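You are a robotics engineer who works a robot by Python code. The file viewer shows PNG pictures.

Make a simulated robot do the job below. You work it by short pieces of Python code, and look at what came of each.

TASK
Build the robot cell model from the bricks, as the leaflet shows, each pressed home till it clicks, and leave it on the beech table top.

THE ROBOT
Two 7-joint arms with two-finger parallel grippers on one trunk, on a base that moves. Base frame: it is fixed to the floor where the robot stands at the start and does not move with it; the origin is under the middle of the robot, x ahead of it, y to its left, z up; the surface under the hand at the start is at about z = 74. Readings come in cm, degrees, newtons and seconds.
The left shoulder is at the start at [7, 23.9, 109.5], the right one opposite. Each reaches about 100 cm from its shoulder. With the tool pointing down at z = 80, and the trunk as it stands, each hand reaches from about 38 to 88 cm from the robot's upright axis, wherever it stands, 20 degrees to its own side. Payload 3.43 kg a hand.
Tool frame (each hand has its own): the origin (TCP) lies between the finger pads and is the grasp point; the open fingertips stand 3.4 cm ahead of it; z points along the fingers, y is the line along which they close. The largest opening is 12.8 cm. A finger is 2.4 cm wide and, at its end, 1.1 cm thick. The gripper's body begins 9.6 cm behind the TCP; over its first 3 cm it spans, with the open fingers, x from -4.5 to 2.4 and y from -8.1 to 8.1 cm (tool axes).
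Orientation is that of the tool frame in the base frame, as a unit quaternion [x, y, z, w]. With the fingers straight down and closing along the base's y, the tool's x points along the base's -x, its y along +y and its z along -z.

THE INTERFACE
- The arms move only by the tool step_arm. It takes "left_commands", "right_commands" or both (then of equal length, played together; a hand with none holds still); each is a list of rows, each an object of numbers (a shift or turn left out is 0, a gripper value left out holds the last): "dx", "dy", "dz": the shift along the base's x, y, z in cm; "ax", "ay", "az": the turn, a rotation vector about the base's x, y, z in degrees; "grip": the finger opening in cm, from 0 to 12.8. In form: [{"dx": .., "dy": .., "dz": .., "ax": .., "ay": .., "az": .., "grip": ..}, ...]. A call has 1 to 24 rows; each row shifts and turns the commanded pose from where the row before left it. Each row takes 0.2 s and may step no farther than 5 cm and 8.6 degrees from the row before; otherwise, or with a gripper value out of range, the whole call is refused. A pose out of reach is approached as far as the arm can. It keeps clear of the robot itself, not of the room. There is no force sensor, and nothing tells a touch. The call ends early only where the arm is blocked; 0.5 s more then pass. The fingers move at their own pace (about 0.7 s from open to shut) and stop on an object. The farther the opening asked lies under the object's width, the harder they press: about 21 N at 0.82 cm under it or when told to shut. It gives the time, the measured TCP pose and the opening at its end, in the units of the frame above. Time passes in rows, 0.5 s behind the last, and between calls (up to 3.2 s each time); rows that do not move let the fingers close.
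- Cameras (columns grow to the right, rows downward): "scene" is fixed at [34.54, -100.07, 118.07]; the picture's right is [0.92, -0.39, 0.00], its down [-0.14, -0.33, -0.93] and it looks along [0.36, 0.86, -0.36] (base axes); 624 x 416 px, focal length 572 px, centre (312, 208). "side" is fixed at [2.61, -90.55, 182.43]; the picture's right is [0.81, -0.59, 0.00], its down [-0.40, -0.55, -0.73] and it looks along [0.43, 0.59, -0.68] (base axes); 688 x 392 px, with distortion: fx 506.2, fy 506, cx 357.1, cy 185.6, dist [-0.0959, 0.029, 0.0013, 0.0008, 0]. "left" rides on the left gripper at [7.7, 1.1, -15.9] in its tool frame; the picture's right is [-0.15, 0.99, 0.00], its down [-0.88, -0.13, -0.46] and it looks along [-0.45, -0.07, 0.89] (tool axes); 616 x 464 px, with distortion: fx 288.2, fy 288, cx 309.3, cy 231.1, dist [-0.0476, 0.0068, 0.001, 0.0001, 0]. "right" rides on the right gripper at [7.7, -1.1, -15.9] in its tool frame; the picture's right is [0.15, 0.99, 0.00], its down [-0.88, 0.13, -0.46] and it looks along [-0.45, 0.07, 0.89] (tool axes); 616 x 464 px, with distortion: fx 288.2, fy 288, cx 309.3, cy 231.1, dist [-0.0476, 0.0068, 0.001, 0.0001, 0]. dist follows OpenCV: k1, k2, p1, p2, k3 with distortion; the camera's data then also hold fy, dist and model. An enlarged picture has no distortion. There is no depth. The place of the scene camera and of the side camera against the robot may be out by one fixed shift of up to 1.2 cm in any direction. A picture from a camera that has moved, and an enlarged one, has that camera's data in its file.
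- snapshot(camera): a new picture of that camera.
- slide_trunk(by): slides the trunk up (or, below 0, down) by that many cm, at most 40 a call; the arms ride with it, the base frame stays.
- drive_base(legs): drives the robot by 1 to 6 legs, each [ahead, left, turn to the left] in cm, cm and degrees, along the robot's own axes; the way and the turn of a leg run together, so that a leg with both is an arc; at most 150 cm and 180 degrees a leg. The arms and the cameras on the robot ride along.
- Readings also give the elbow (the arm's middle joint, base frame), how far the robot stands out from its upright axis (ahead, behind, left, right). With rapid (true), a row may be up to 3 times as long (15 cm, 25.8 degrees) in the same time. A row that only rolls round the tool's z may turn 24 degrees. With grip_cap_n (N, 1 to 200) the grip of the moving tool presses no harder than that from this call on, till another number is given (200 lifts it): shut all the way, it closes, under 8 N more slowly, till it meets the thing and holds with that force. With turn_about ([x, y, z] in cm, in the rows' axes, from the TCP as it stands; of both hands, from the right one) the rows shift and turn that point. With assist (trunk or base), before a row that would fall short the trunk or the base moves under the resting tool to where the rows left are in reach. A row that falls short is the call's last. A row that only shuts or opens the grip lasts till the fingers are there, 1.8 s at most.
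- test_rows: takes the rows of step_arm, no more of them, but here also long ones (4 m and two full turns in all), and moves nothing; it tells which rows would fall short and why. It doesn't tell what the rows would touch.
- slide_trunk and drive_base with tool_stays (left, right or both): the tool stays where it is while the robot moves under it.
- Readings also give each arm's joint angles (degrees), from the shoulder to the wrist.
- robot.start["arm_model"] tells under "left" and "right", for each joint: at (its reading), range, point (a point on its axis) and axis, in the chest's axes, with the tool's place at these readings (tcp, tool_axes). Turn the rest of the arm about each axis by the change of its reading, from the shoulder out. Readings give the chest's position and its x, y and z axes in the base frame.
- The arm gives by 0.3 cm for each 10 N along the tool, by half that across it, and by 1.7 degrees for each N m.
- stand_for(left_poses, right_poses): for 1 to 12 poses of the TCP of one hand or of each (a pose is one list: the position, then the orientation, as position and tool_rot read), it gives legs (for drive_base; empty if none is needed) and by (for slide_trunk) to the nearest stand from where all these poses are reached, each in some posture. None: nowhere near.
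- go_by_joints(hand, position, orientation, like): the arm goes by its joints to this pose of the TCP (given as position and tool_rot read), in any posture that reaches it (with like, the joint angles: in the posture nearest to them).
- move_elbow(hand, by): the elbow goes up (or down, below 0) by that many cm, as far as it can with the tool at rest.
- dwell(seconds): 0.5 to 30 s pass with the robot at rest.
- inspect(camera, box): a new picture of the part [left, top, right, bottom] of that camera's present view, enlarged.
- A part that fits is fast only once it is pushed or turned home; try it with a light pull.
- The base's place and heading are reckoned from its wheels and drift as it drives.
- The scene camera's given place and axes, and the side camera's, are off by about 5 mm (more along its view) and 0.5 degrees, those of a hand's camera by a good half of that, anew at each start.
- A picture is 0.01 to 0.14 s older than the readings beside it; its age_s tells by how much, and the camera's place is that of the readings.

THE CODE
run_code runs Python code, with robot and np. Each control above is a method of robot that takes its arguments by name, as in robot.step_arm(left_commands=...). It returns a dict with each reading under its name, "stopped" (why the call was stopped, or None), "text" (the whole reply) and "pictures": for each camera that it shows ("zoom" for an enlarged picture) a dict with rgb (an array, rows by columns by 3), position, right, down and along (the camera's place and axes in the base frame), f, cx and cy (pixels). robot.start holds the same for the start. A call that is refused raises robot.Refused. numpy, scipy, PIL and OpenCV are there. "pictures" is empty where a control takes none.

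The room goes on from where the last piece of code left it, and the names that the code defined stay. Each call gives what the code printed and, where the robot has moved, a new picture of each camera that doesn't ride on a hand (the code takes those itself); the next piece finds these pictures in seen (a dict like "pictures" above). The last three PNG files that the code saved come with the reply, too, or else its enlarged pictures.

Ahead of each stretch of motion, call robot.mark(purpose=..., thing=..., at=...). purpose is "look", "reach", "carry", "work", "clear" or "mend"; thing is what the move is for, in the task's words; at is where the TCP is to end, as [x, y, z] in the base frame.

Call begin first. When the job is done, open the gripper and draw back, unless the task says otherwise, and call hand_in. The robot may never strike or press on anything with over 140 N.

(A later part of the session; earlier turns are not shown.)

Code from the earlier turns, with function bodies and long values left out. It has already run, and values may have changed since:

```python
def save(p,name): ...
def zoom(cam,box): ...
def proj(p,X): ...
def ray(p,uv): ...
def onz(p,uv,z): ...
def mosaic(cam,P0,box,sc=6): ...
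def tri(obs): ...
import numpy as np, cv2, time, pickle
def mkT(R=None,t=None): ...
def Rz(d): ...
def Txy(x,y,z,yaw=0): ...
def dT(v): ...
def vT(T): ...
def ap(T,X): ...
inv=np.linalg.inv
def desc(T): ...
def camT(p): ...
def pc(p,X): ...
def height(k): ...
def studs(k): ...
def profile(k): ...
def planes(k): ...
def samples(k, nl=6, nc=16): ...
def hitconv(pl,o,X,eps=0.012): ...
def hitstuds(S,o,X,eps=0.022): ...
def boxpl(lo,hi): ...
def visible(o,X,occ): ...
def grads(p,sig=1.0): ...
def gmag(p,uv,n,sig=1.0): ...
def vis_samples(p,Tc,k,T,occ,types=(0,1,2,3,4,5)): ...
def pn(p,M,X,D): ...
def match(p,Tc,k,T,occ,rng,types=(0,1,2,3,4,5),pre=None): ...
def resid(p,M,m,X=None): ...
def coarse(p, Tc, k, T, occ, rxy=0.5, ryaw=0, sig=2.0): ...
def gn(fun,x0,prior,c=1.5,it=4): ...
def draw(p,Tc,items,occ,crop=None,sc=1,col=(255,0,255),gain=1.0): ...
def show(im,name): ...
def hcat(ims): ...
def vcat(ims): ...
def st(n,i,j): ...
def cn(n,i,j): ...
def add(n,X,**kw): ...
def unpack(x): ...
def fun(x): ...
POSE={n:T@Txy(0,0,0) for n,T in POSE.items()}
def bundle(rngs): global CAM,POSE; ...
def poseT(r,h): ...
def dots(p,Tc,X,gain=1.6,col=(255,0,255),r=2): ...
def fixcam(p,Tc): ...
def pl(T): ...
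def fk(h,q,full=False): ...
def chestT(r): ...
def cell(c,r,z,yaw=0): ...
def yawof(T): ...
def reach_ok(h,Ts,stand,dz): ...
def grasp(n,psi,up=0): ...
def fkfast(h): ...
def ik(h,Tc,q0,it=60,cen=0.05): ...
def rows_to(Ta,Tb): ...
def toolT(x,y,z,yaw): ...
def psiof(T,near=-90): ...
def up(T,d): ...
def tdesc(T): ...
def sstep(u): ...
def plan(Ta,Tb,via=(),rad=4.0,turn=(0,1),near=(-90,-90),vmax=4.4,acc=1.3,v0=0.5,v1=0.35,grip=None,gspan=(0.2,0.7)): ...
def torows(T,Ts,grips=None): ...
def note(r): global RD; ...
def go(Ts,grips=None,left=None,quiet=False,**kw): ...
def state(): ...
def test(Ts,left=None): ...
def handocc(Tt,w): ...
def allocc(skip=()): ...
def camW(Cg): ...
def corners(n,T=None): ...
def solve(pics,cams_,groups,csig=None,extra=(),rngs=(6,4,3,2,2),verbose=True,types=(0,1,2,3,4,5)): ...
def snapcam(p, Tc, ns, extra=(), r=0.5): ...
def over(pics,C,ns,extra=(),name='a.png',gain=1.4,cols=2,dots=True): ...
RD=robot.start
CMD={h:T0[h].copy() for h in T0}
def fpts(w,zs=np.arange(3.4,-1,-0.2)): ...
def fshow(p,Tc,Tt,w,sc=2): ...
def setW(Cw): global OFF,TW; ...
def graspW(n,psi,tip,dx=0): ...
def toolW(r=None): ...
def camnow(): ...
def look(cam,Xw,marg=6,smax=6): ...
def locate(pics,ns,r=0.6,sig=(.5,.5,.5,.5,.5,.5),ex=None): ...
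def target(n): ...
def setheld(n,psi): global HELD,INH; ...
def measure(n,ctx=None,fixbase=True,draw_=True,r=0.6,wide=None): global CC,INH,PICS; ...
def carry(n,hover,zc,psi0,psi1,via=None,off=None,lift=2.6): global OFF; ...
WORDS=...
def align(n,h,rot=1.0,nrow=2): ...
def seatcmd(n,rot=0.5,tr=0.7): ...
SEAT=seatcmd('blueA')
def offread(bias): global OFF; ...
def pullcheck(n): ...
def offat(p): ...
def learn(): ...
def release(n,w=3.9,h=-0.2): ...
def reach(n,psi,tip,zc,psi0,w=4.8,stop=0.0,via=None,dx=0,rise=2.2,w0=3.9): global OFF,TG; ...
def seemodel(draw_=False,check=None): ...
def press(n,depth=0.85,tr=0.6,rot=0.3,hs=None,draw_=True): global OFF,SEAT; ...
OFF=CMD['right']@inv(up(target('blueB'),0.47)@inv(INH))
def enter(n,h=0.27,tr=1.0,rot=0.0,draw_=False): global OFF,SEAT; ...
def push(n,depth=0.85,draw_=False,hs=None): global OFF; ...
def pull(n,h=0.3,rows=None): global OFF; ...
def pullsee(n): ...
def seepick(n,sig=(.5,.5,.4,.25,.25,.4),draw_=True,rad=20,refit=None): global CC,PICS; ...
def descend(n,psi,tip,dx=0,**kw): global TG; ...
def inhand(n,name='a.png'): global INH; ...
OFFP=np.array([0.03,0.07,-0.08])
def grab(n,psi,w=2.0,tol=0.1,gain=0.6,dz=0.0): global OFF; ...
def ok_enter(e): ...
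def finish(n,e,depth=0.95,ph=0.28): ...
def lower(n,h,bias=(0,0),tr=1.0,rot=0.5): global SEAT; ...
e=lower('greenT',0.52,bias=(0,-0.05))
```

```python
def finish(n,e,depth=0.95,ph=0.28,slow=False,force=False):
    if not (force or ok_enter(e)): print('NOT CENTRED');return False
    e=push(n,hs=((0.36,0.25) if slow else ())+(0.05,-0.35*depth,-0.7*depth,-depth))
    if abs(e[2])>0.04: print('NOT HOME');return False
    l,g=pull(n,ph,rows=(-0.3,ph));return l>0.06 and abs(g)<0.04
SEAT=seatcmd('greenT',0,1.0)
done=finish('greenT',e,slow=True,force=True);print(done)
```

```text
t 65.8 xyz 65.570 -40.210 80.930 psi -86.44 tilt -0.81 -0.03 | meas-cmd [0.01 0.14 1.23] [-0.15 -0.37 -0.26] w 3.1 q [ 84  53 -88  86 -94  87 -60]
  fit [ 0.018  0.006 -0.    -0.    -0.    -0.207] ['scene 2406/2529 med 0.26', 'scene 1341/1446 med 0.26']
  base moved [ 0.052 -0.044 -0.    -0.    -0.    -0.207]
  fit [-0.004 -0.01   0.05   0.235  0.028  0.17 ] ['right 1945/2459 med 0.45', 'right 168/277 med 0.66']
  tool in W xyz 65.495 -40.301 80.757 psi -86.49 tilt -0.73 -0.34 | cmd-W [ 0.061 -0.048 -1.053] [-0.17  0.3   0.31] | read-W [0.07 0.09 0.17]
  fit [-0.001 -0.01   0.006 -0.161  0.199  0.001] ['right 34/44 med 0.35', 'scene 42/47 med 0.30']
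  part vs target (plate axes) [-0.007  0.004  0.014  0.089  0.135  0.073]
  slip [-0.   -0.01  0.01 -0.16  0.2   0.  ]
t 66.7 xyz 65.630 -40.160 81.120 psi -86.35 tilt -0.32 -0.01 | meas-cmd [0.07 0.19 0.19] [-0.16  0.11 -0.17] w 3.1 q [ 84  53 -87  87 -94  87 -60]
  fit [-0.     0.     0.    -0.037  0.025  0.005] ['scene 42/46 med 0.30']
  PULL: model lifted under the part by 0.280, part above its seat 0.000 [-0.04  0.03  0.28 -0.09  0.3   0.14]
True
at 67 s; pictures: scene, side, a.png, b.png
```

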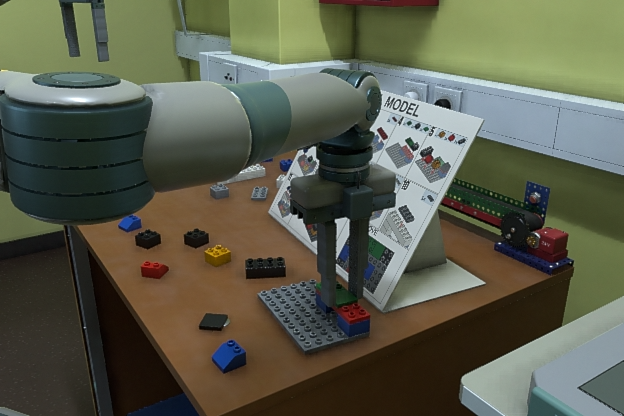

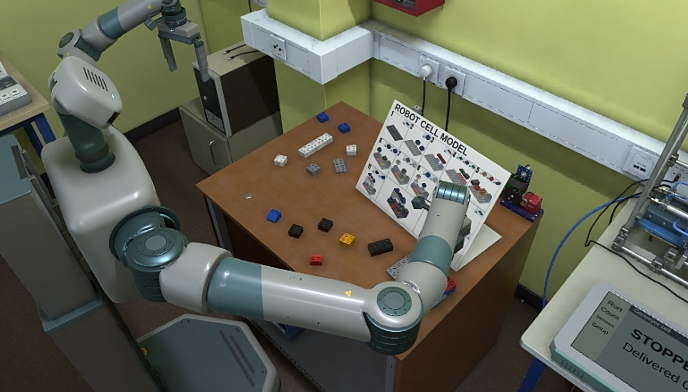

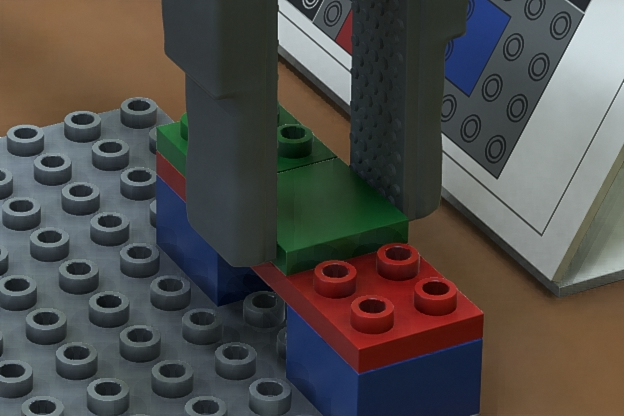

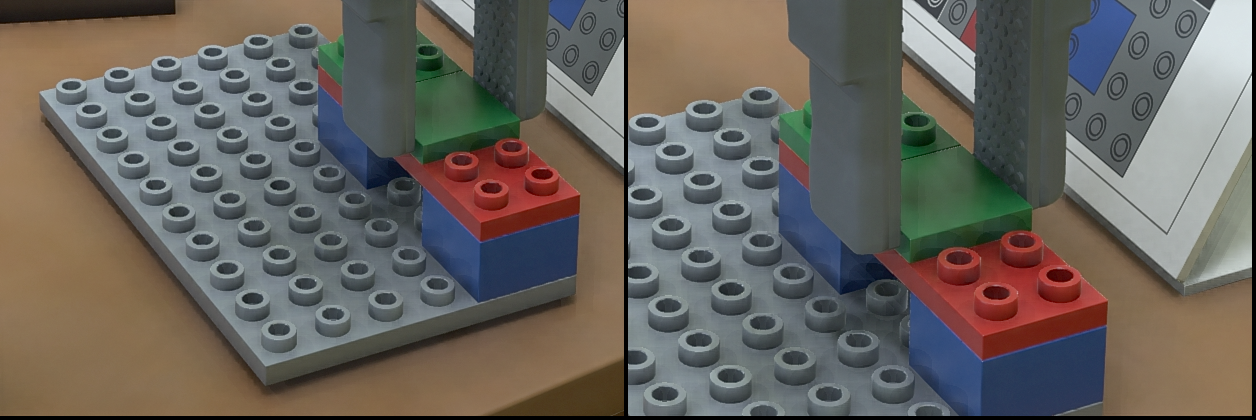

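```python
def fetch(n,psi,psi0,psi1,zc,tip=0.8,w=4.8,hover=0.35,off=None,check=None,via=None,w0=None,rise=2.2,rad=22,zc2=None,dx=0):
    reach(n,psi,tip,zc,psi0,w=w,via=via,rise=rise,dx=dx)
    seemodel(check=check);seepick(n,rad=rad,draw_=False)
    e=vT(inv(TG)@TW)
    if np.abs(e[:3]).max()>0.5 or np.abs(e[3:]).max()>2: print('PICK OFF');return None
    grab(n,psi1,tol=0.25);inhand(n,name=None)
    if not(RD['right_width']>2.9 and abs(INH[2,3]-3.4-tip)<0.35): print('BAD HOLD');return None
    carry(n,hover,zc2 or zc,psi,psi1,off=OFFP if off is None else off,via=via[::-1] if via else None)
    return measure(n)
OFFP=np.array([0.06,-0.02,-0.11])
release('greenT',h=-0.1)
e=fetch('blackA',-62.5,-86,-86,85,hover=0.6,check='greenT',off=OFFP+[0,-0.05,0])
```

```text
t 70.6 xyz 52.970 -6.620 78.610 psi -62.83 tilt 0.28 0.23 | meas-cmd [-0.08  0.19  0.46] [-0.23  0.28 -0.29] w 4.8 q [ 82  26 -91 111 -98  89 -32]
  base moved [-0.023  0.042  0.346] xyz 62.103 -37.177 74.048 yaw 3.60 tilt(nx,ny) -0.00 0.00
  fit [-0.     0.    -0.004 -0.423 -0.048 -0.024] ['scene 77/80 med 0.16', 'scene 78/80 med 0.14']
  fit [-0.01   0.013 -0.296 -0.205 -0.241  0.12 ] ['right 155/253 med 0.72', 'right 588/712 med 0.33']
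  tool in W xyz 52.817 -6.672 78.513 psi -62.75 tilt 0.01 0.26 | cmd-W [ 0.234 -0.138 -0.367] [ 0.26 -0.01  0.22] | read-W [0.15 0.05 0.1 ]
  used ['blackA', 'blackB', 'redS', 'blueS1'] | tool vs grasp (tool axes) [ 0.03 -0.07 -0.26  0.13 -0.23  0.22]
t 71.3 xyz 52.970 -6.620 78.330 psi -62.83 tilt 0.28 0.23 | meas-cmd [-0.13  0.19  0.45] [-0.23  0.28 -0.29] w 3.08 q [ 82  26 -91 111 -99  88 -32]
  held blackA tool psi at target -86.4
  fit [ 0.005  0.007  0.012 -0.138 -0.137  0.344] ['right 149/232 med 0.59']
  in hand [ 0.038 -0.034  4.173  0.148  0.09  -0.344] tips above bottom 0.77
t 74.4 xyz 65.680 -43.240 82.640 psi -86.92 tilt -0.25 0.24 | meas-cmd [-0.1   0.22  0.32] [-0.16 -0.1  -0.18] w 3.08 q [ 86  55 -87  84 -93  89 -64]
  fit [ 0.005  0.005 -0.    -0.    -0.    -0.01 ] ['scene 2408/2577 med 0.26', 'scene 1099/1224 med 0.29']
  base moved [ 0.002  0.002 -0.    -0.    -0.    -0.01 ]
  fit [-0.011  0.035 -0.055  0.14  -0.144  0.125] ['right 1637/2107 med 0.48', 'right 85/123 med 0.51']
  tool in W xyz 65.668 -43.353 82.500 psi -86.92 tilt -0.05 -0.04 | cmd-W [ 0.115 -0.11  -0.179] [-0.12 -0.1   0.18] | read-W [0.01 0.11 0.14]
  fit [-0.017 -0.002 -0.005 -0.19   0.197 -0.122] ['right 147/240 med 0.76', 'scene 126/184 med 0.64']
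  part vs target (plate axes) [-0.077  0.05   1.074 -0.06   0.289 -0.288]
at 74 s; pictures: scene, side, a.png
```

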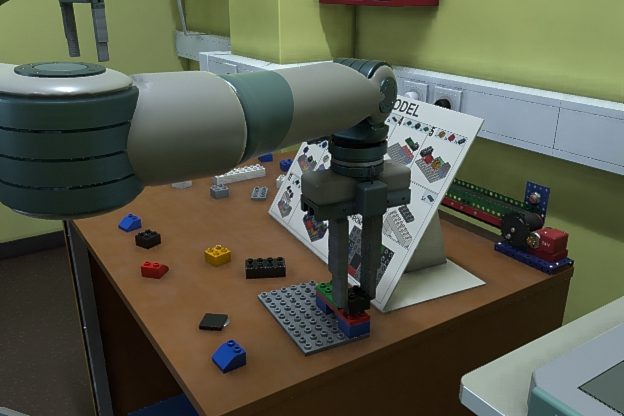

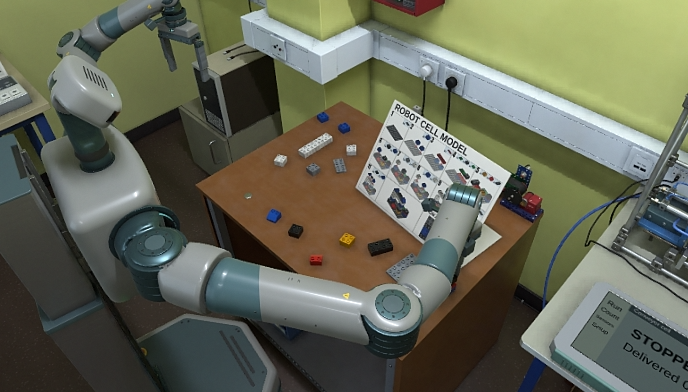

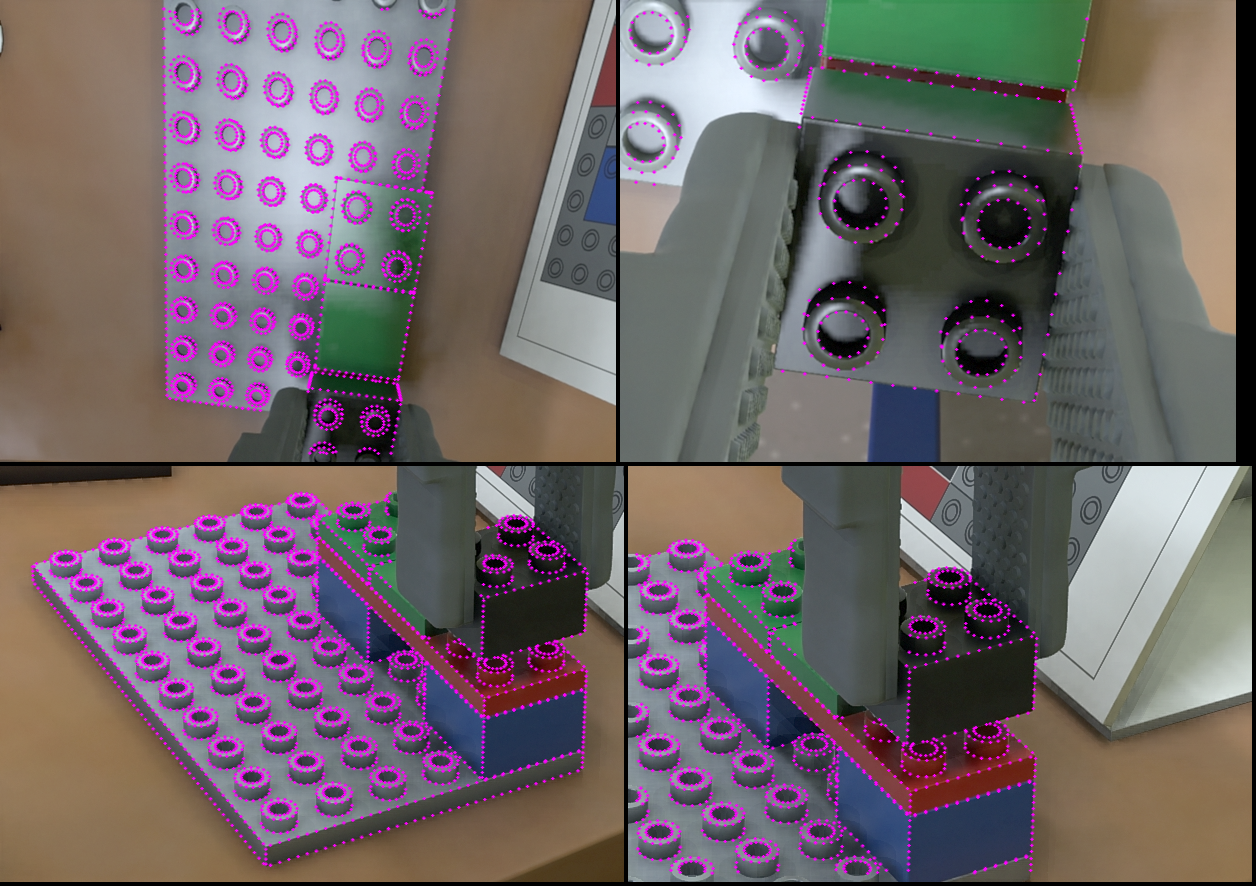

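```python
e=lower('blackA',0.53,bias=(0,-0.04))
def go_home(n,e,depth=0.95):
    global SEAT
    if np.abs(e[:2]).max()<0.05 and e[2]<0.6:
        SEAT=seatcmd(n,0,1.0);return finish(n,e,depth=depth,slow=True,force=True)
    if e[2]>0.43 and np.abs(e[:2]).max()<0.2:
        e=enter(n,tr=0.9,h=0.27);return finish(n,e,depth=depth)
    print('needs a look');return False
done=go_home('blackA',e);print(done)
```

```text
t 75.7 xyz 66.010 -43.290 81.860 psi -86.92 tilt -0.25 0.24 | meas-cmd [0.15 0.26 0.08] [-0.19  0.05 -0.32] w 3.08 q [ 85  54 -87  84 -93  88 -64]
  fit [ 0.003  0.003 -0.    -0.    -0.    -0.002] ['scene 2349/2498 med 0.25', 'scene 1074/1198 med 0.27']
  base moved [ 0.     0.    -0.    -0.    -0.    -0.002]
  fit [-0.045 -0.011  0.093  0.061 -0.167  0.143] ['right 1561/2036 med 0.48', 'right 73/107 med 0.66']
  tool in W xyz 65.774 -43.478 81.870 psi -86.98 tilt -0.10 -0.12 | cmd-W [ 0.084 -0.075 -0.092] [-0.17 -0.2   0.38] | read-W [ 0.24  0.19 -0.01]
  fit [ 0.008  0.008  0.019  0.022 -0.213 -0.001] ['right 139/239 med 0.71', 'scene 144/183 med 0.47']
  part vs target (plate axes) [ 0.032 -0.068  0.463  0.041  0.024 -0.345]
  asked [ 0.074 -0.089 -0.544] got [ 0.106 -0.125 -0.63 ]
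t 76.3 xyz 65.720 -43.430 81.910 psi -86.92 tilt -0.25 0.24 | meas-cmd [-0.11  0.07  0.32] [-0.19  0.05 -0.32] w 3.08 q [ 85  55 -87  84 -93  88 -64]
  fit [ 0.003  0.003 -0.    -0.    -0.     0.001] ['scene 2343/2483 med 0.26', 'scene 1085/1204 med 0.27']
  base moved [-0.     0.    -0.    -0.    -0.     0.001]
  fit [ 0.022  0.086 -0.137  0.022  0.009 -0.009] ['right 1575/2036 med 0.48', 'right 68/103 med 0.64']
  tool in W xyz 65.716 -43.482 81.840 psi -86.96 tilt -0.10 -0.15 | cmd-W [ 0.11  -0.013 -0.254] [-0.19 -0.2   0.37] | read-W [0.   0.05 0.07]
  fit [ 0.003 -0.002  0.003  0.017 -0.138 -0.01 ] ['right 156/240 med 0.60', 'scene 152/183 med 0.47']
  part vs target (plate axes) [-0.023 -0.069  0.435  0.08  -0.115 -0.344]
  asked [-0.032  0.057 -0.193] got [-0.058 -0.004 -0.031]
NOT CENTRED
False
at 76 s; pictures: scene, side, a.png
```

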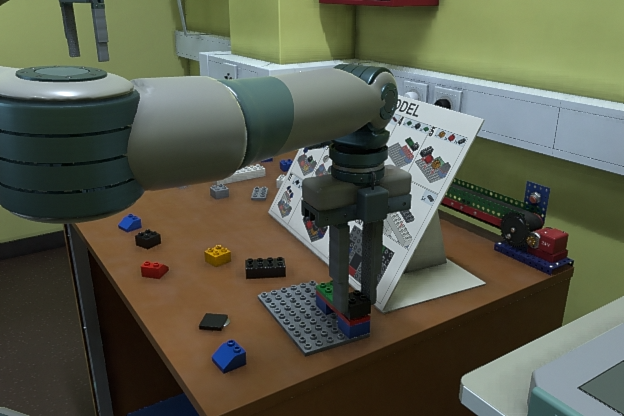

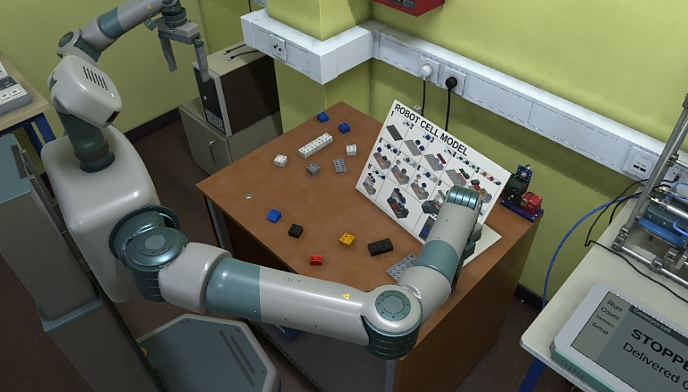

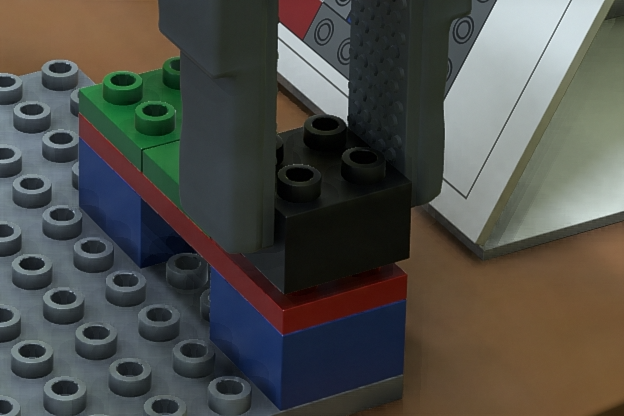

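```python
def nudge(n,d,rows=2):
    global SEAT,OFF
    D=Txy(*(POSE['base'][:3,:3]@np.array(d,float)));c0=CMD['right'].copy();w0=TW[:3,3].copy()
    SEAT=Txy(D[0,3],D[1,3],0)@SEAT
    go([Txy(D[0,3],D[1,3],max(D[2,3],0))@c0,D@c0][-rows:]);e=measure(n,draw_=False)
    print('  asked',(CMD['right'][:3,3]-c0[:3,3]).round(3),'got',(TW[:3,3]-w0).round(3));show(hcat([PICS[1]['rgb'],PICS[3]['rgb']]),'a.png');return e
e=nudge('blackA',[0.02,0.08,-0.06])
done=finish('blackA',e);print(done)
```

```text
t 76.8 xyz 65.720 -43.430 81.910 psi -86.92 tilt -0.25 0.24 | meas-cmd [-0.12 -0.02  0.38] [-0.19  0.05 -0.32] w 3.08 q [ 85  54 -87  84 -93  88 -64]
  fit [ 0.002  0.002 -0.    -0.    -0.    -0.003] ['scene 2340/2491 med 0.26', 'scene 1088/1202 med 0.27']
  base moved [-0.001 -0.    -0.    -0.    -0.    -0.003]
  fit [-0.029  0.052 -0.056 -0.051  0.008  0.044] ['right 1577/2051 med 0.48', 'right 76/109 med 0.59']
  tool in W xyz 65.710 -43.475 81.852 psi -87.00 tilt -0.14 -0.10 | cmd-W [ 0.131  0.061 -0.327] [-0.14 -0.16  0.4 ] | read-W [0.01 0.04 0.06]
  fit [-0.001 -0.003 -0.012  0.057  0.123  0.026] ['right 151/238 med 0.76', 'scene 146/182 med 0.54']
  part vs target (plate axes) [-0.025 -0.068  0.434  0.091 -0.026 -0.35 ]
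  asked [ 0.015  0.081 -0.06 ] got [-0.006  0.007  0.012]
NOT CENTRED
False
at 77 s; pictures: scene, side, a.png
```

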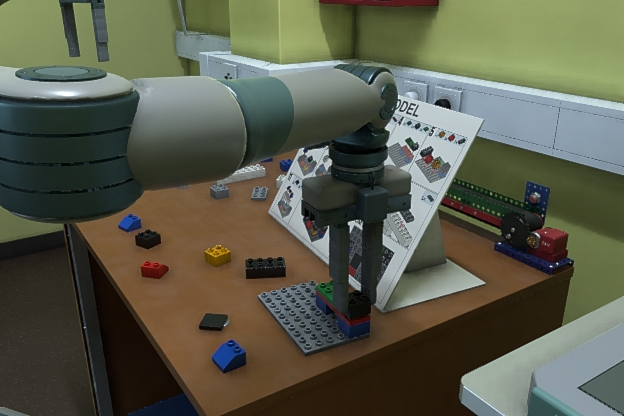

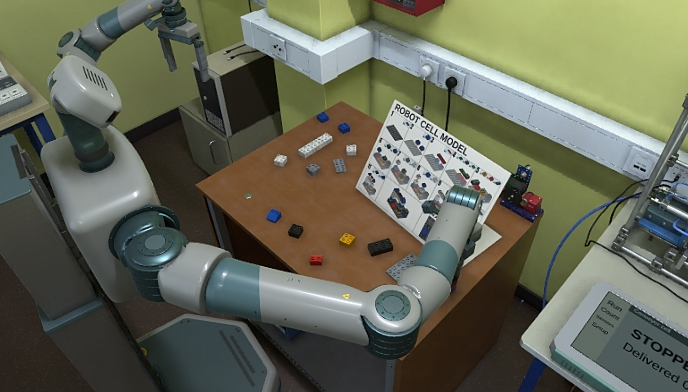

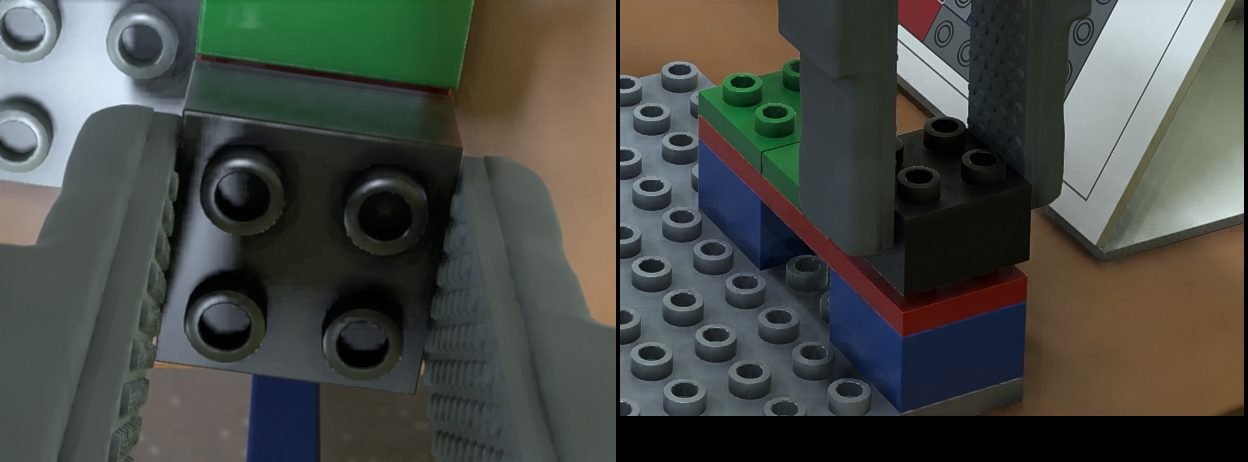

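```python
c0=CMD['right'].copy();w0=TW[:3,3].copy()
go([up(c0,0.28)]);OFF=Txy(0,0,0.2)@OFF
e=measure('blackA',draw_=False);print('got',TW[:3,3]-w0);show(hcat([PICS[1]['rgb'],PICS[3]['rgb']]),'a.png')
```

```text
t 77.4 xyz 65.880 -43.190 82.060 psi -86.92 tilt -0.25 0.24 | meas-cmd [0.04 0.22 0.25] [-0.19  0.05 -0.32] w 3.08 q [ 85  54 -87  84 -93  88 -64]
  fit [ 0.001 -0.007 -0.    -0.    -0.    -0.128] ['scene 2346/2497 med 0.25', 'scene 1079/1197 med 0.28']
  base moved [-0.002 -0.009 -0.    -0.    -0.    -0.128]
  fit [ 0.012 -0.04   0.028 -0.006 -0.033 -0.08 ] ['right 1602/2075 med 0.48', 'right 66/112 med 0.68']
  tool in W xyz 65.726 -43.389 81.889 psi -86.94 tilt -0.07 -0.08 | cmd-W [ 0.115 -0.025 -0.083] [-0.12 -0.22  0.34] | read-W [0.15 0.2  0.17]
  fit [-0.001  0.006 -0.     0.21   0.114  0.084] ['right 141/225 med 0.72', 'scene 147/180 med 0.51']
  part vs target (plate axes) [ 0.006  0.038  0.471  0.285  0.152 -0.081]
got [0.016 0.086 0.037]
at 77 s; pictures: scene, side, a.png
```

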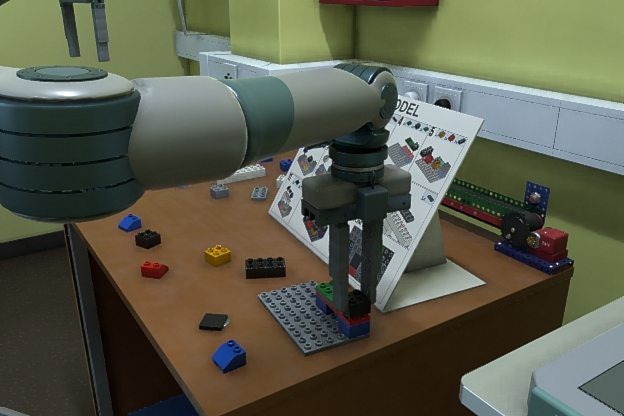

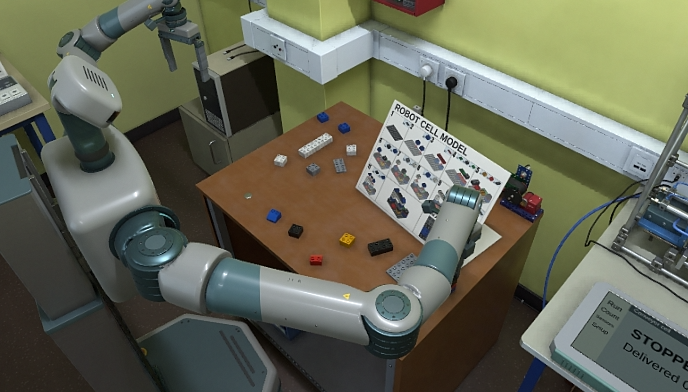

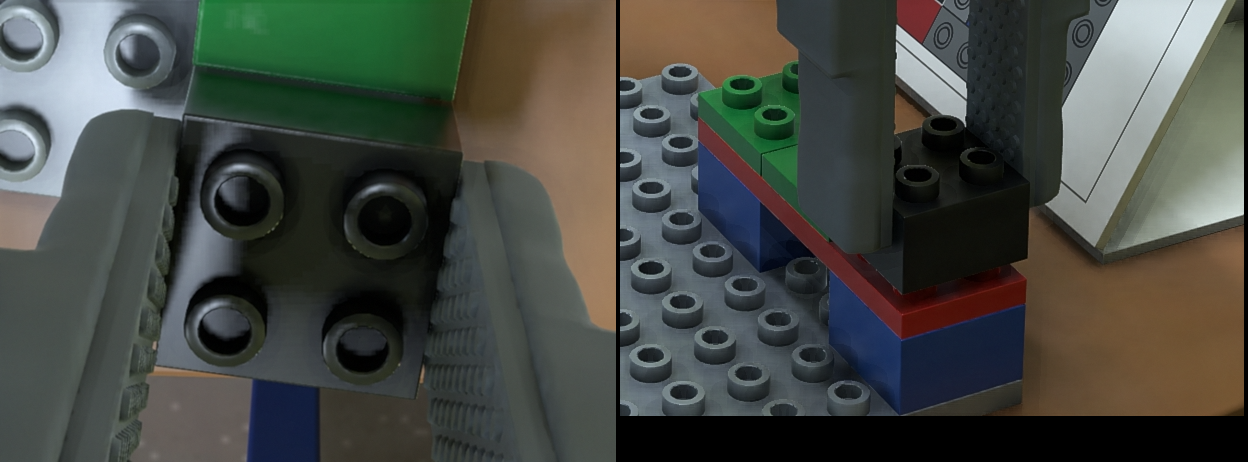

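```python
SEAT=seatcmd('blackA',0,0.4)
done=finish('blackA',e,slow=True,force=True);print(done)
```

```text
t 78.9 xyz 65.830 -43.290 81.570 psi -86.92 tilt -0.49 0.15 | meas-cmd [-0.01  0.14  1.19] [-0.11 -0.2  -0.32] w 3.08 q [ 84  54 -87  84 -94  87 -64]
  fit [-0.007 -0.02  -0.    -0.    -0.     0.037] ['scene 2314/2448 med 0.25', 'scene 1079/1192 med 0.28']
  base moved [ 0.033 -0.025 -0.    -0.    -0.     0.037]
  fit [-0.04  -0.01   0.041  0.202 -0.002  0.087] ['right 1594/2061 med 0.48', 'right 62/108 med 0.68']
  tool in W xyz 65.742 -43.422 81.432 psi -86.94 tilt -0.24 -0.01 | cmd-W [ 0.1   -0.008 -1.048] [-0.06 -0.06  0.34] | read-W [0.09 0.13 0.14]
  fit [0.    0.01  0.001 0.262 0.053 0.055] ['right 135/219 med 0.68', 'scene 155/180 med 0.46']
  part vs target (plate axes) [-0.005  0.031  0.016  0.468  0.044 -0.06 ]
  slip [0.   0.01 0.   0.26 0.05 0.05]
t 79.9 xyz 65.790 -43.210 81.780 psi -86.92 tilt -0.33 0.32 | meas-cmd [-0.05  0.22  0.17] [-0.27 -0.04 -0.32] w 3.08 q [ 85  54 -87  84 -93  88 -64]
  fit [-0.003  0.002  0.012 -0.042 -0.1   -0.08 ] ['scene 153/175 med 0.39']
  PULL: model lifted under the part by 0.279, part above its seat 0.012 [ 0.02 -0.01  0.28 -0.14 -0.12  0.01]
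True
at 80 s; pictures: scene, side, a.png, b.png
```

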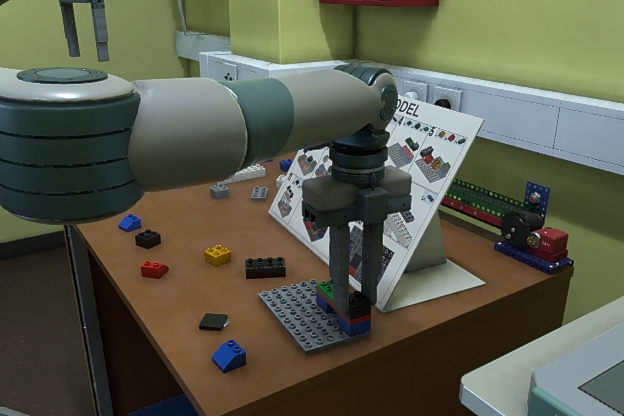

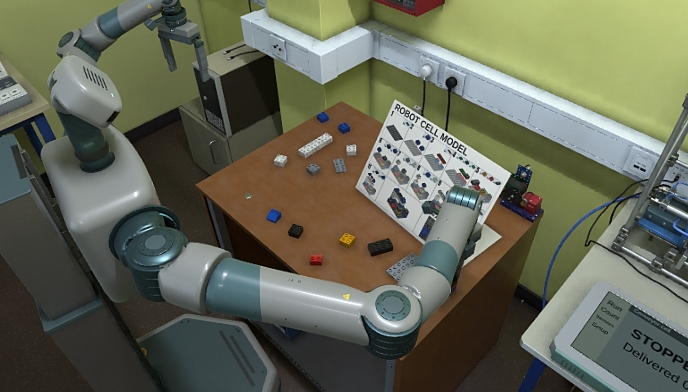

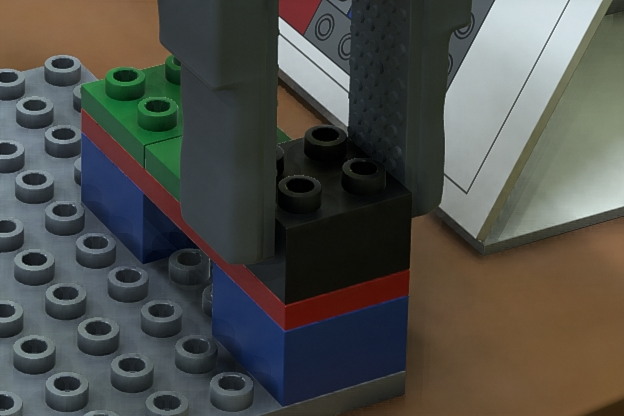

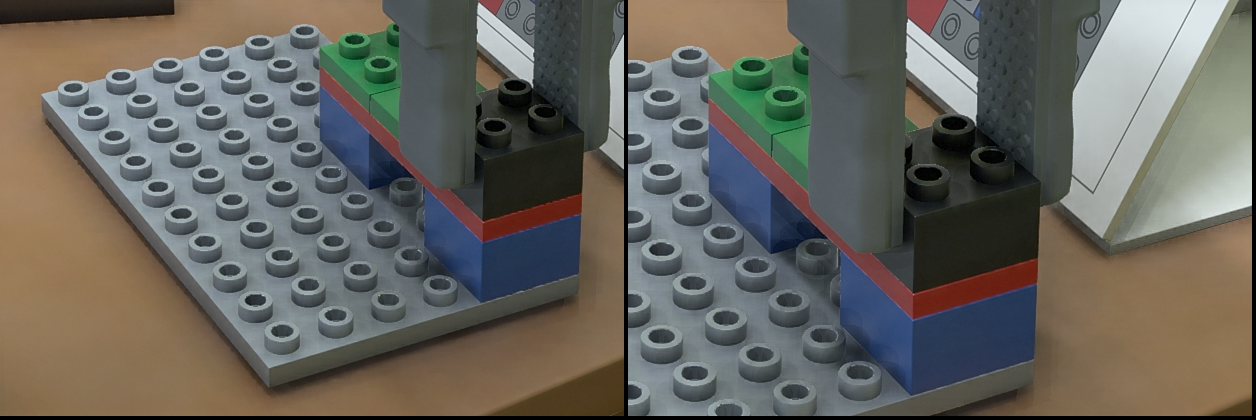

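```python
def carry(n,hover,zc,psi0,psi1,via=None,off=None,lift=2.6,drop=0.6):
    global OFF
    Tw=up(target(n),0.43+hover)@inv(INH);off=np.zeros(3) if off is None else np.array(off,float)
    Tb=Txy(*off)@Tw;Ta=CMD['right'];a=Ta[:3,3];b=Tb[:3,3]
    za=max(zc,a[2]+lift+2);zb=max(zc,b[2]+drop+2.0);v=[np.r_[a[:2],za]]+([np.r_[q,max(za,0.5*(za+zb))] for q in via] if via else [])+[np.r_[b[:2],zb]]
    rad=[(za-a[2]-1.0,7)]+[12]*(len(v)-2)+[(7,zb-b[2]-drop)]
    Ts=plan(Ta,Tb,via=v,rad=rad,turn=(2.0,drop+1.0),near=(psi0,psi1),v1=0.2)
    t=test(Ts)
    if 'every row' not in t: print(t);raise RuntimeError('reach')
    robot.mark(purpose='carry',thing=WORDS[n],at=[float(v) for v in (Txy(*off)@target(n)@inv(INH))[:3,3]])
    go(Ts);OFF=Txy(*off)
def fetch(n,psi,psi0,psi1,zc,tip=0.8,w=4.8,hover=0.35,off=None,check=None,via=None,rise=2.2,rad=22,zc2=None,dx=0,drop=0.6,via2=None,wmin=2.9):
    reach(n,psi,tip,zc,psi0,w=w,via=via,rise=rise,dx=dx)
    seemodel(check=check);seepick(n,rad=rad,draw_=False)
    e=vT(inv(TG)@TW)
    if np.abs(e[:3]).max()>0.5 or np.abs(e[3:]).max()>2: print('PICK OFF');return None
    grab(n,psi1,tol=0.25,w=wmin-0.9);inhand(n,name=None)
    if not(RD['right_width']>wmin and abs(INH[2,3]-3.4-tip)<0.35): print('BAD HOLD');return None
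    carry(n,hover,zc2 or zc,psi,psi1,off=OFFP if off is None else off,via=via2,drop=drop)
    return measure(n)
OFFP=np.array([0.1,-0.04,-0.12])
print(robot.test_rows(right_commands=torows(CMD['right'],[toolT(44.2,-15.4,84,-128),toolT(44.2,-15.4,78.2,-128),toolT(50,-25,84,-60),toolT(58.8,-35.8,84,3.6),toolT(58.8,-35.8,77.8,3.6)]))['text'])
release('blackA',h=-0.1)
e=fetch('redS',-128.3,-86,3.6,84,tip=0.7,check='blackA')
```

```text
every row is in reach
t 83.8 xyz 44.500 -15.400 78.110 psi -128.56 tilt 0.00 0.26 | meas-cmd [0.11 0.18 0.23] [-0.26  0.   -0.24] w 4.76 q [  80   40  -91  130 -101   89   39]
  base moved [-0.007 -0.085  0.007] xyz 62.135 -37.292 74.048 yaw 3.51 tilt(nx,ny) -0.00 0.00
  fit [-0.004  0.004  0.004 -0.124 -0.06  -0.097] ['scene 241/267 med 0.35', 'scene 246/267 med 0.37']
  fit [-0.013  0.011  0.098 -0.057  0.008  0.241] ['right 137/190 med 0.55', 'right 926/1142 med 0.37']
  tool in W xyz 44.276 -15.526 78.064 psi -128.53 tilt -0.07 0.11 | cmd-W [ 0.113 -0.049 -0.18 ] [0.11 0.07 0.21] | read-W [0.22 0.13 0.05]
  used ['blackB', 'yellow', 'redS', 'black4', 'blueS1'] | tool vs grasp (tool axes) [-0.01  0.11  0.08 -0.12 -0.04  0.21]
t 84.3 xyz 44.450 -15.370 78.130 psi -128.56 tilt 0.00 0.26 | meas-cmd [0.06 0.21 0.25] [-0.26  0.   -0.24] w 3.05 q [  80   40  -91  130 -101   89   39]
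  held redS tool psi at target 3.5
  fit [-0.01   0.006  0.011  0.115  0.137  0.285] ['right 104/146 med 0.42']
  in hand [ 0.035 -0.032  3.989  0.171  0.176 -0.284] tips above bottom 0.59
t 89.1 xyz 59.010 -35.590 79.630 psi 3.09 tilt -0.23 -0.01 | meas-cmd [0.04 0.32 0.29] [-0.17 -0.06 -0.13] w 3.05 q [  82   56  -89  103  -96   86 -136]
  fit [ 0.01   0.01   0.    -0.    -0.     0.004] ['scene 2058/2278 med 0.30', 'scene 1321/1409 med 0.25']
  base moved [-0.001 -0.001  0.    -0.    -0.     0.004]
  fit [ 0.009  0.034 -0.008  0.203 -0.049  0.121] ['right 1287/1485 med 0.32', 'right 135/178 med 0.41']
  tool in W xyz 58.886 -35.720 79.487 psi 3.09 tilt 0.04 -0.15 | cmd-W [ 0.08  -0.189 -0.149] [ 0.03 -0.2   0.13] | read-W [0.12 0.13 0.14]
  fit [ 0.007 -0.009 -0.017 -0.21  -0.048 -0.11 ] ['right 108/146 med 0.63', 'scene 36/38 med 0.17']
  part vs target (plate axes) [ 0.023  0.138  0.792 -0.228  0.155 -0.243]
at 89 s; pictures: scene, side, a.png
```

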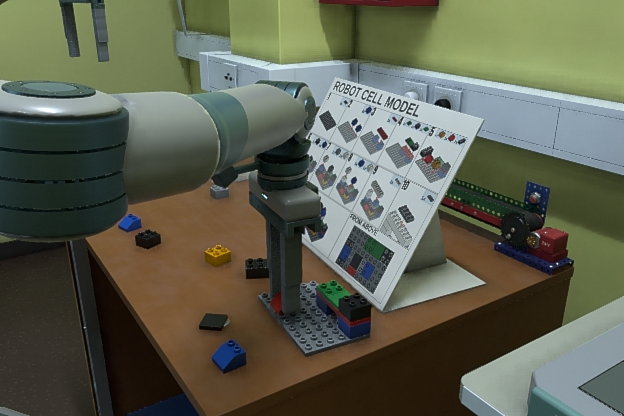

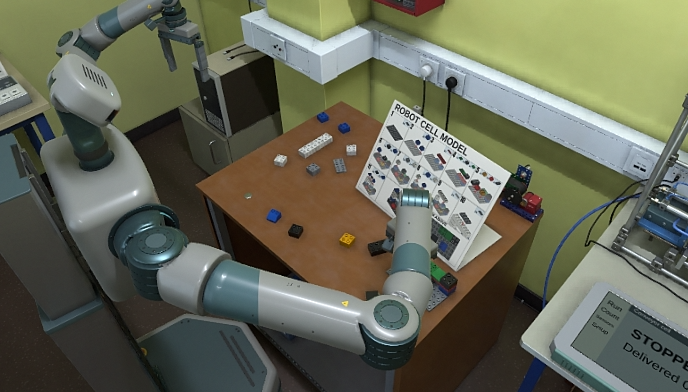

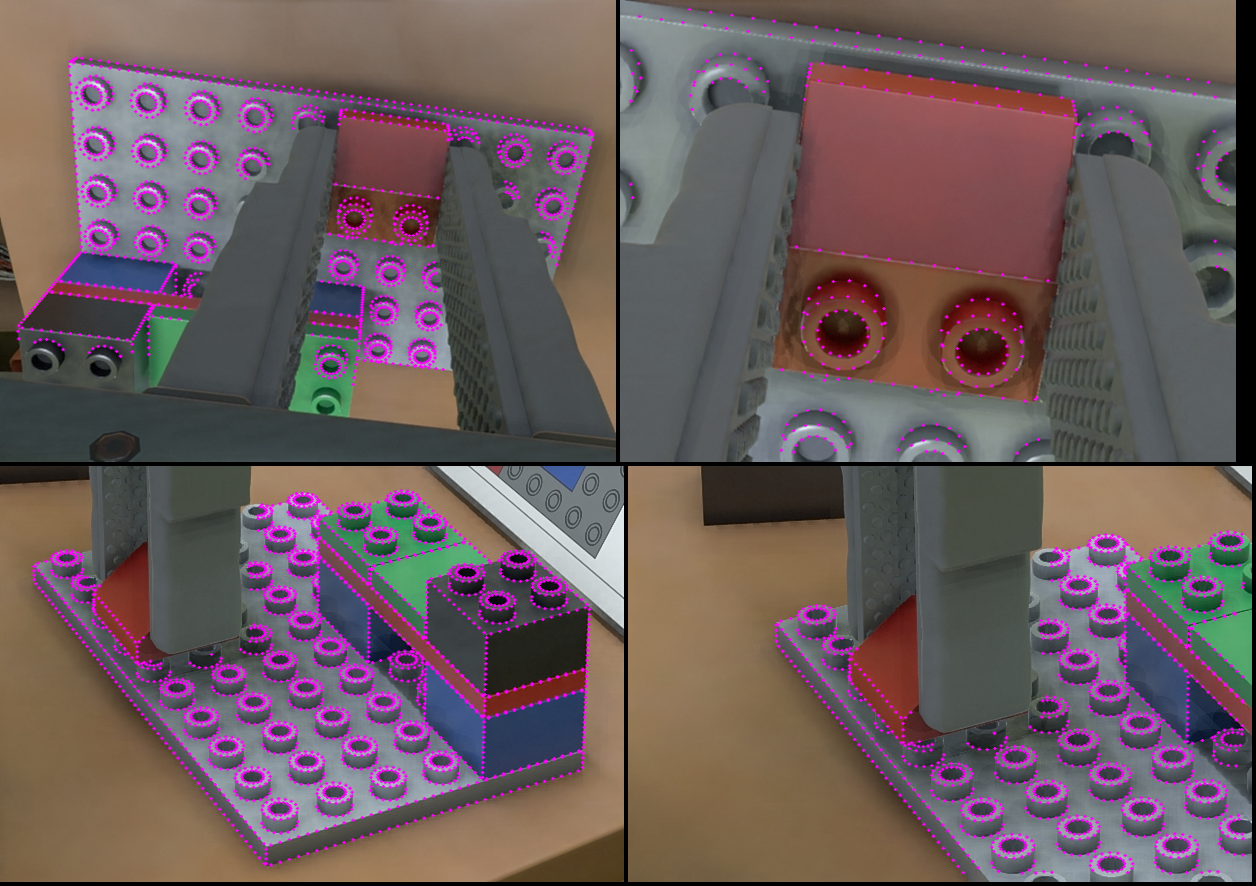

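```python
def go_home(n,e,depth=0.95):
    global SEAT
    if np.abs(e[:2]).max()<0.045 and e[2]<0.7:
        SEAT=seatcmd(n,0,0.7);return finish(n,e,depth=depth,slow=True,force=True)
    if e[2]>0.48 and np.abs(e[:2]).max()<0.13:
        e=enter(n,tr=0.8,h=0.27);return finish(n,e,depth=depth)
    print('needs a look');return False
e=lower('redS',0.6,tr=0.8)
done=go_home('redS',e);print(done)
```

```text
t 89.7 xyz 58.840 -35.810 79.380 psi 3.09 tilt -0.23 -0.01 | meas-cmd [-0.11  0.22  0.23] [-0.29  0.01 -0.25] w 3.05 q [  82   57  -89  103  -96   85 -137]
  fit [ 0.013  0.011  0.    -0.    -0.    -0.003] ['scene 2054/2264 med 0.29', 'scene 1323/1414 med 0.26']
  base moved [ 0.001  0.001  0.    -0.    -0.    -0.003]
  fit [-0.014  0.026  0.02   0.082 -0.078  0.079] ['right 1285/1465 med 0.32', 'right 119/160 med 0.54']
  tool in W xyz 58.894 -35.855 79.291 psi 3.11 tilt 0.04 -0.22 | cmd-W [ 0.057 -0.173 -0.145] [ 0.08 -0.27  0.23] | read-W [-0.05  0.04  0.09]
  fit [ 0.004 -0.     0.012 -0.122 -0.287 -0.098] ['right 107/146 med 0.65', 'scene 35/38 med 0.31']
  part vs target (plate axes) [ 0.026  0.007  0.609 -0.282 -0.132 -0.322]
  asked [-0.014 -0.119 -0.192] got [ 0.008 -0.134 -0.196]
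t 91.1 xyz 58.910 -35.840 78.650 psi 3.09 tilt -0.34 -0.01 | meas-cmd [-0.03  0.19  1.06] [-0.29 -0.11 -0.25] w 3.05 q [  81   56  -89  102  -96   85 -137]
  fit [-0.018  0.011  0.    -0.    -0.     0.014] ['scene 1970/2201 med 0.30', 'scene 1291/1388 med 0.25']
  base moved [-0.03   0.001  0.    -0.    -0.     0.014]
  fit [-0.011  0.021  0.047 -0.215 -0.431  0.114] ['right 1237/1434 med 0.33', 'right 81/130 med 0.54']
  tool in W xyz 58.840 -35.877 78.694 psi 3.13 tilt -0.09 -0.21 | cmd-W [ 0.096 -0.156 -1.107] [ 0.09 -0.15  0.21] | read-W [ 0.07  0.04 -0.04]
  fit [ 0.009  0.003  0.001  0.076 -0.286  0.042] ['right 117/146 med 0.46', 'scene 35/38 med 0.24']
  part vs target (plate axes) [ 0.019 -0.01   0.014 -0.222 -0.546 -0.269]
  slip [ 0.01  0.    0.    0.08 -0.29  0.04]
t 92.2 xyz 58.940 -35.900 78.870 psi 3.09 tilt -0.11 -0.00 | meas-cmd [0.   0.13 0.05] [-0.3   0.12 -0.25] w 3.05 q [  83   57  -90  103  -95   84 -137]
  fit [ 0.001 -0.001 -0.002 -0.011  0.034 -0.036] ['scene 46/48 med 0.47']
  PULL: model lifted under the part by 0.100, part above its seat -0.002 [ 0.08 -0.03  0.1   0.04  0.12 -0.04]
True
at 92 s; pictures: scene, side, a.png, b.png
```

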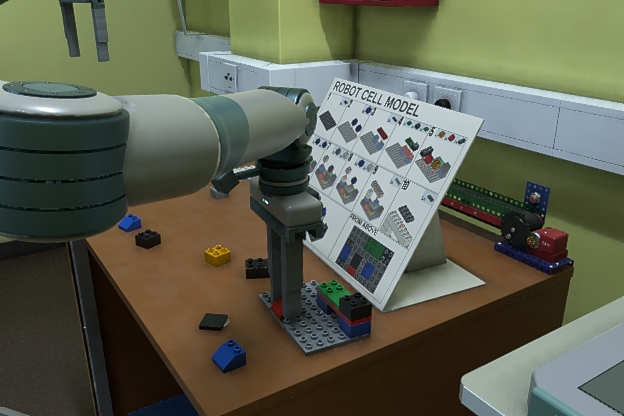

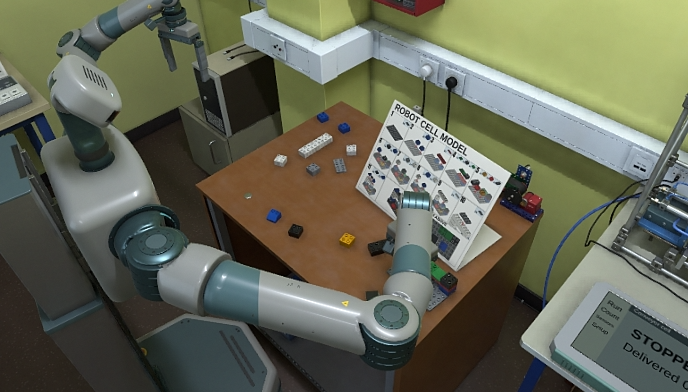

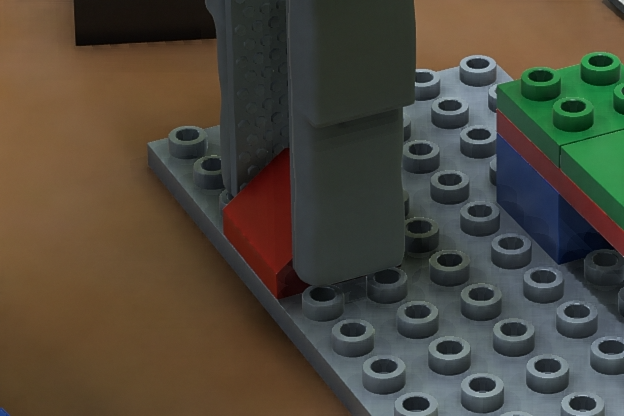

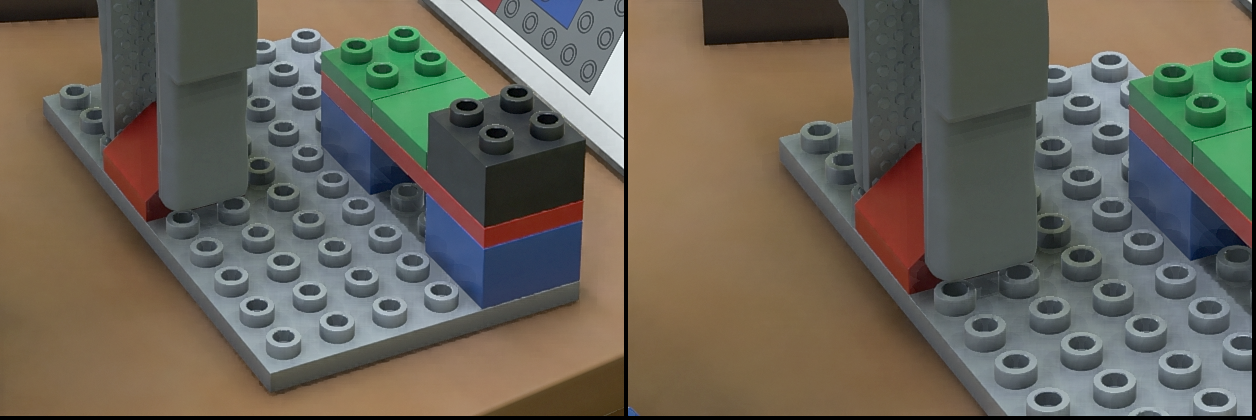

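```python
OFFP=np.array([0.08,-0.15,-0.13])
release('redS',h=-0.1)
e=fetch('yellow',21.5,3.5,3.5,84,tip=0.85,check='redS',drop=1.4,zc2=84.5)
```

```text
t 95.3 xyz 54.630 -14.980 78.460 psi 21.32 tilt 0.11 0.02 | meas-cmd [-0.14  0.31  0.4 ] [-0.02  0.11 -0.16] w 4.78 q [  82   37  -92  112  -98   86 -126]
  base moved [ 0.016 -0.057 -0.04 ] xyz 62.126 -37.349 74.048 yaw 3.48 tilt(nx,ny) -0.00 0.00
  fit [ 0.003 -0.    -0.005  0.032  0.034 -0.056] ['scene 181/200 med 0.43', 'scene 185/200 med 0.42']
  fit [-0.018 -0.003 -0.091  0.163  0.014  0.224] ['right 194/253 med 0.49', 'right 781/972 med 0.41']
  tool in W xyz 54.493 -15.141 78.383 psi 21.29 tilt 0.20 -0.02 | cmd-W [ 0.275 -0.15  -0.321] [-0.02 -0.2   0.19] | read-W [0.14 0.16 0.08]
  used ['blackB', 'yellow', 'black4', 'blackT'] | tool vs grasp (tool axes) [ 0.08  0.07 -0.08 -0.09  0.18  0.19]
t 95.9 xyz 54.580 -14.990 78.470 psi 21.32 tilt 0.23 0.04 | meas-cmd [-0.19  0.3   0.41] [-0.04  0.23 -0.16] w 3.06 q [  82   37  -92  112  -98   87 -126]
  held yellow tool psi at target 3.5
  fit [-0.01   0.011  0.032  0.205  0.04  -0.043] ['right 180/230 med 0.41']
  in hand [-0.105 -0.031  4.287  0.081 -0.139  0.043] tips above bottom 0.89
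t 98.6 xyz 60.720 -40.610 79.820 psi 3.55 tilt 0.12 -0.23 | meas-cmd [0.01 0.16 0.19] [ 0.15 -0.02  0.03] w 3.06 q [  84   58  -89   96  -94   86 -146]
  fit [ 0.016  0.018 -0.    -0.    -0.     0.005] ['scene 1503/1721 med 0.34', 'scene 1355/1541 med 0.32']
  base moved [-0.     0.004 -0.    -0.    -0.     0.005]
  fit [ 0.023 -0.007  0.048  0.094  0.184  0.035] ['right 1465/1693 med 0.31', 'right 147/208 med 0.50']
  tool in W xyz 60.602 -40.600 79.712 psi 3.58 tilt 0.27 -0.23 | cmd-W [ 0.104 -0.171 -0.086] [-0.16 -0.13 -0.05] | read-W [ 0.12 -0.01  0.11]
  fit [ 0.01  -0.003 -0.021 -0.072  0.109 -0.061] ['right 173/230 med 0.48', 'scene 87/105 med 0.43']
  part vs target (plate axes) [-0.022  0.028  0.715  0.092  0.229 -0.013]
at 99 s; pictures: scene, side, a.png
```

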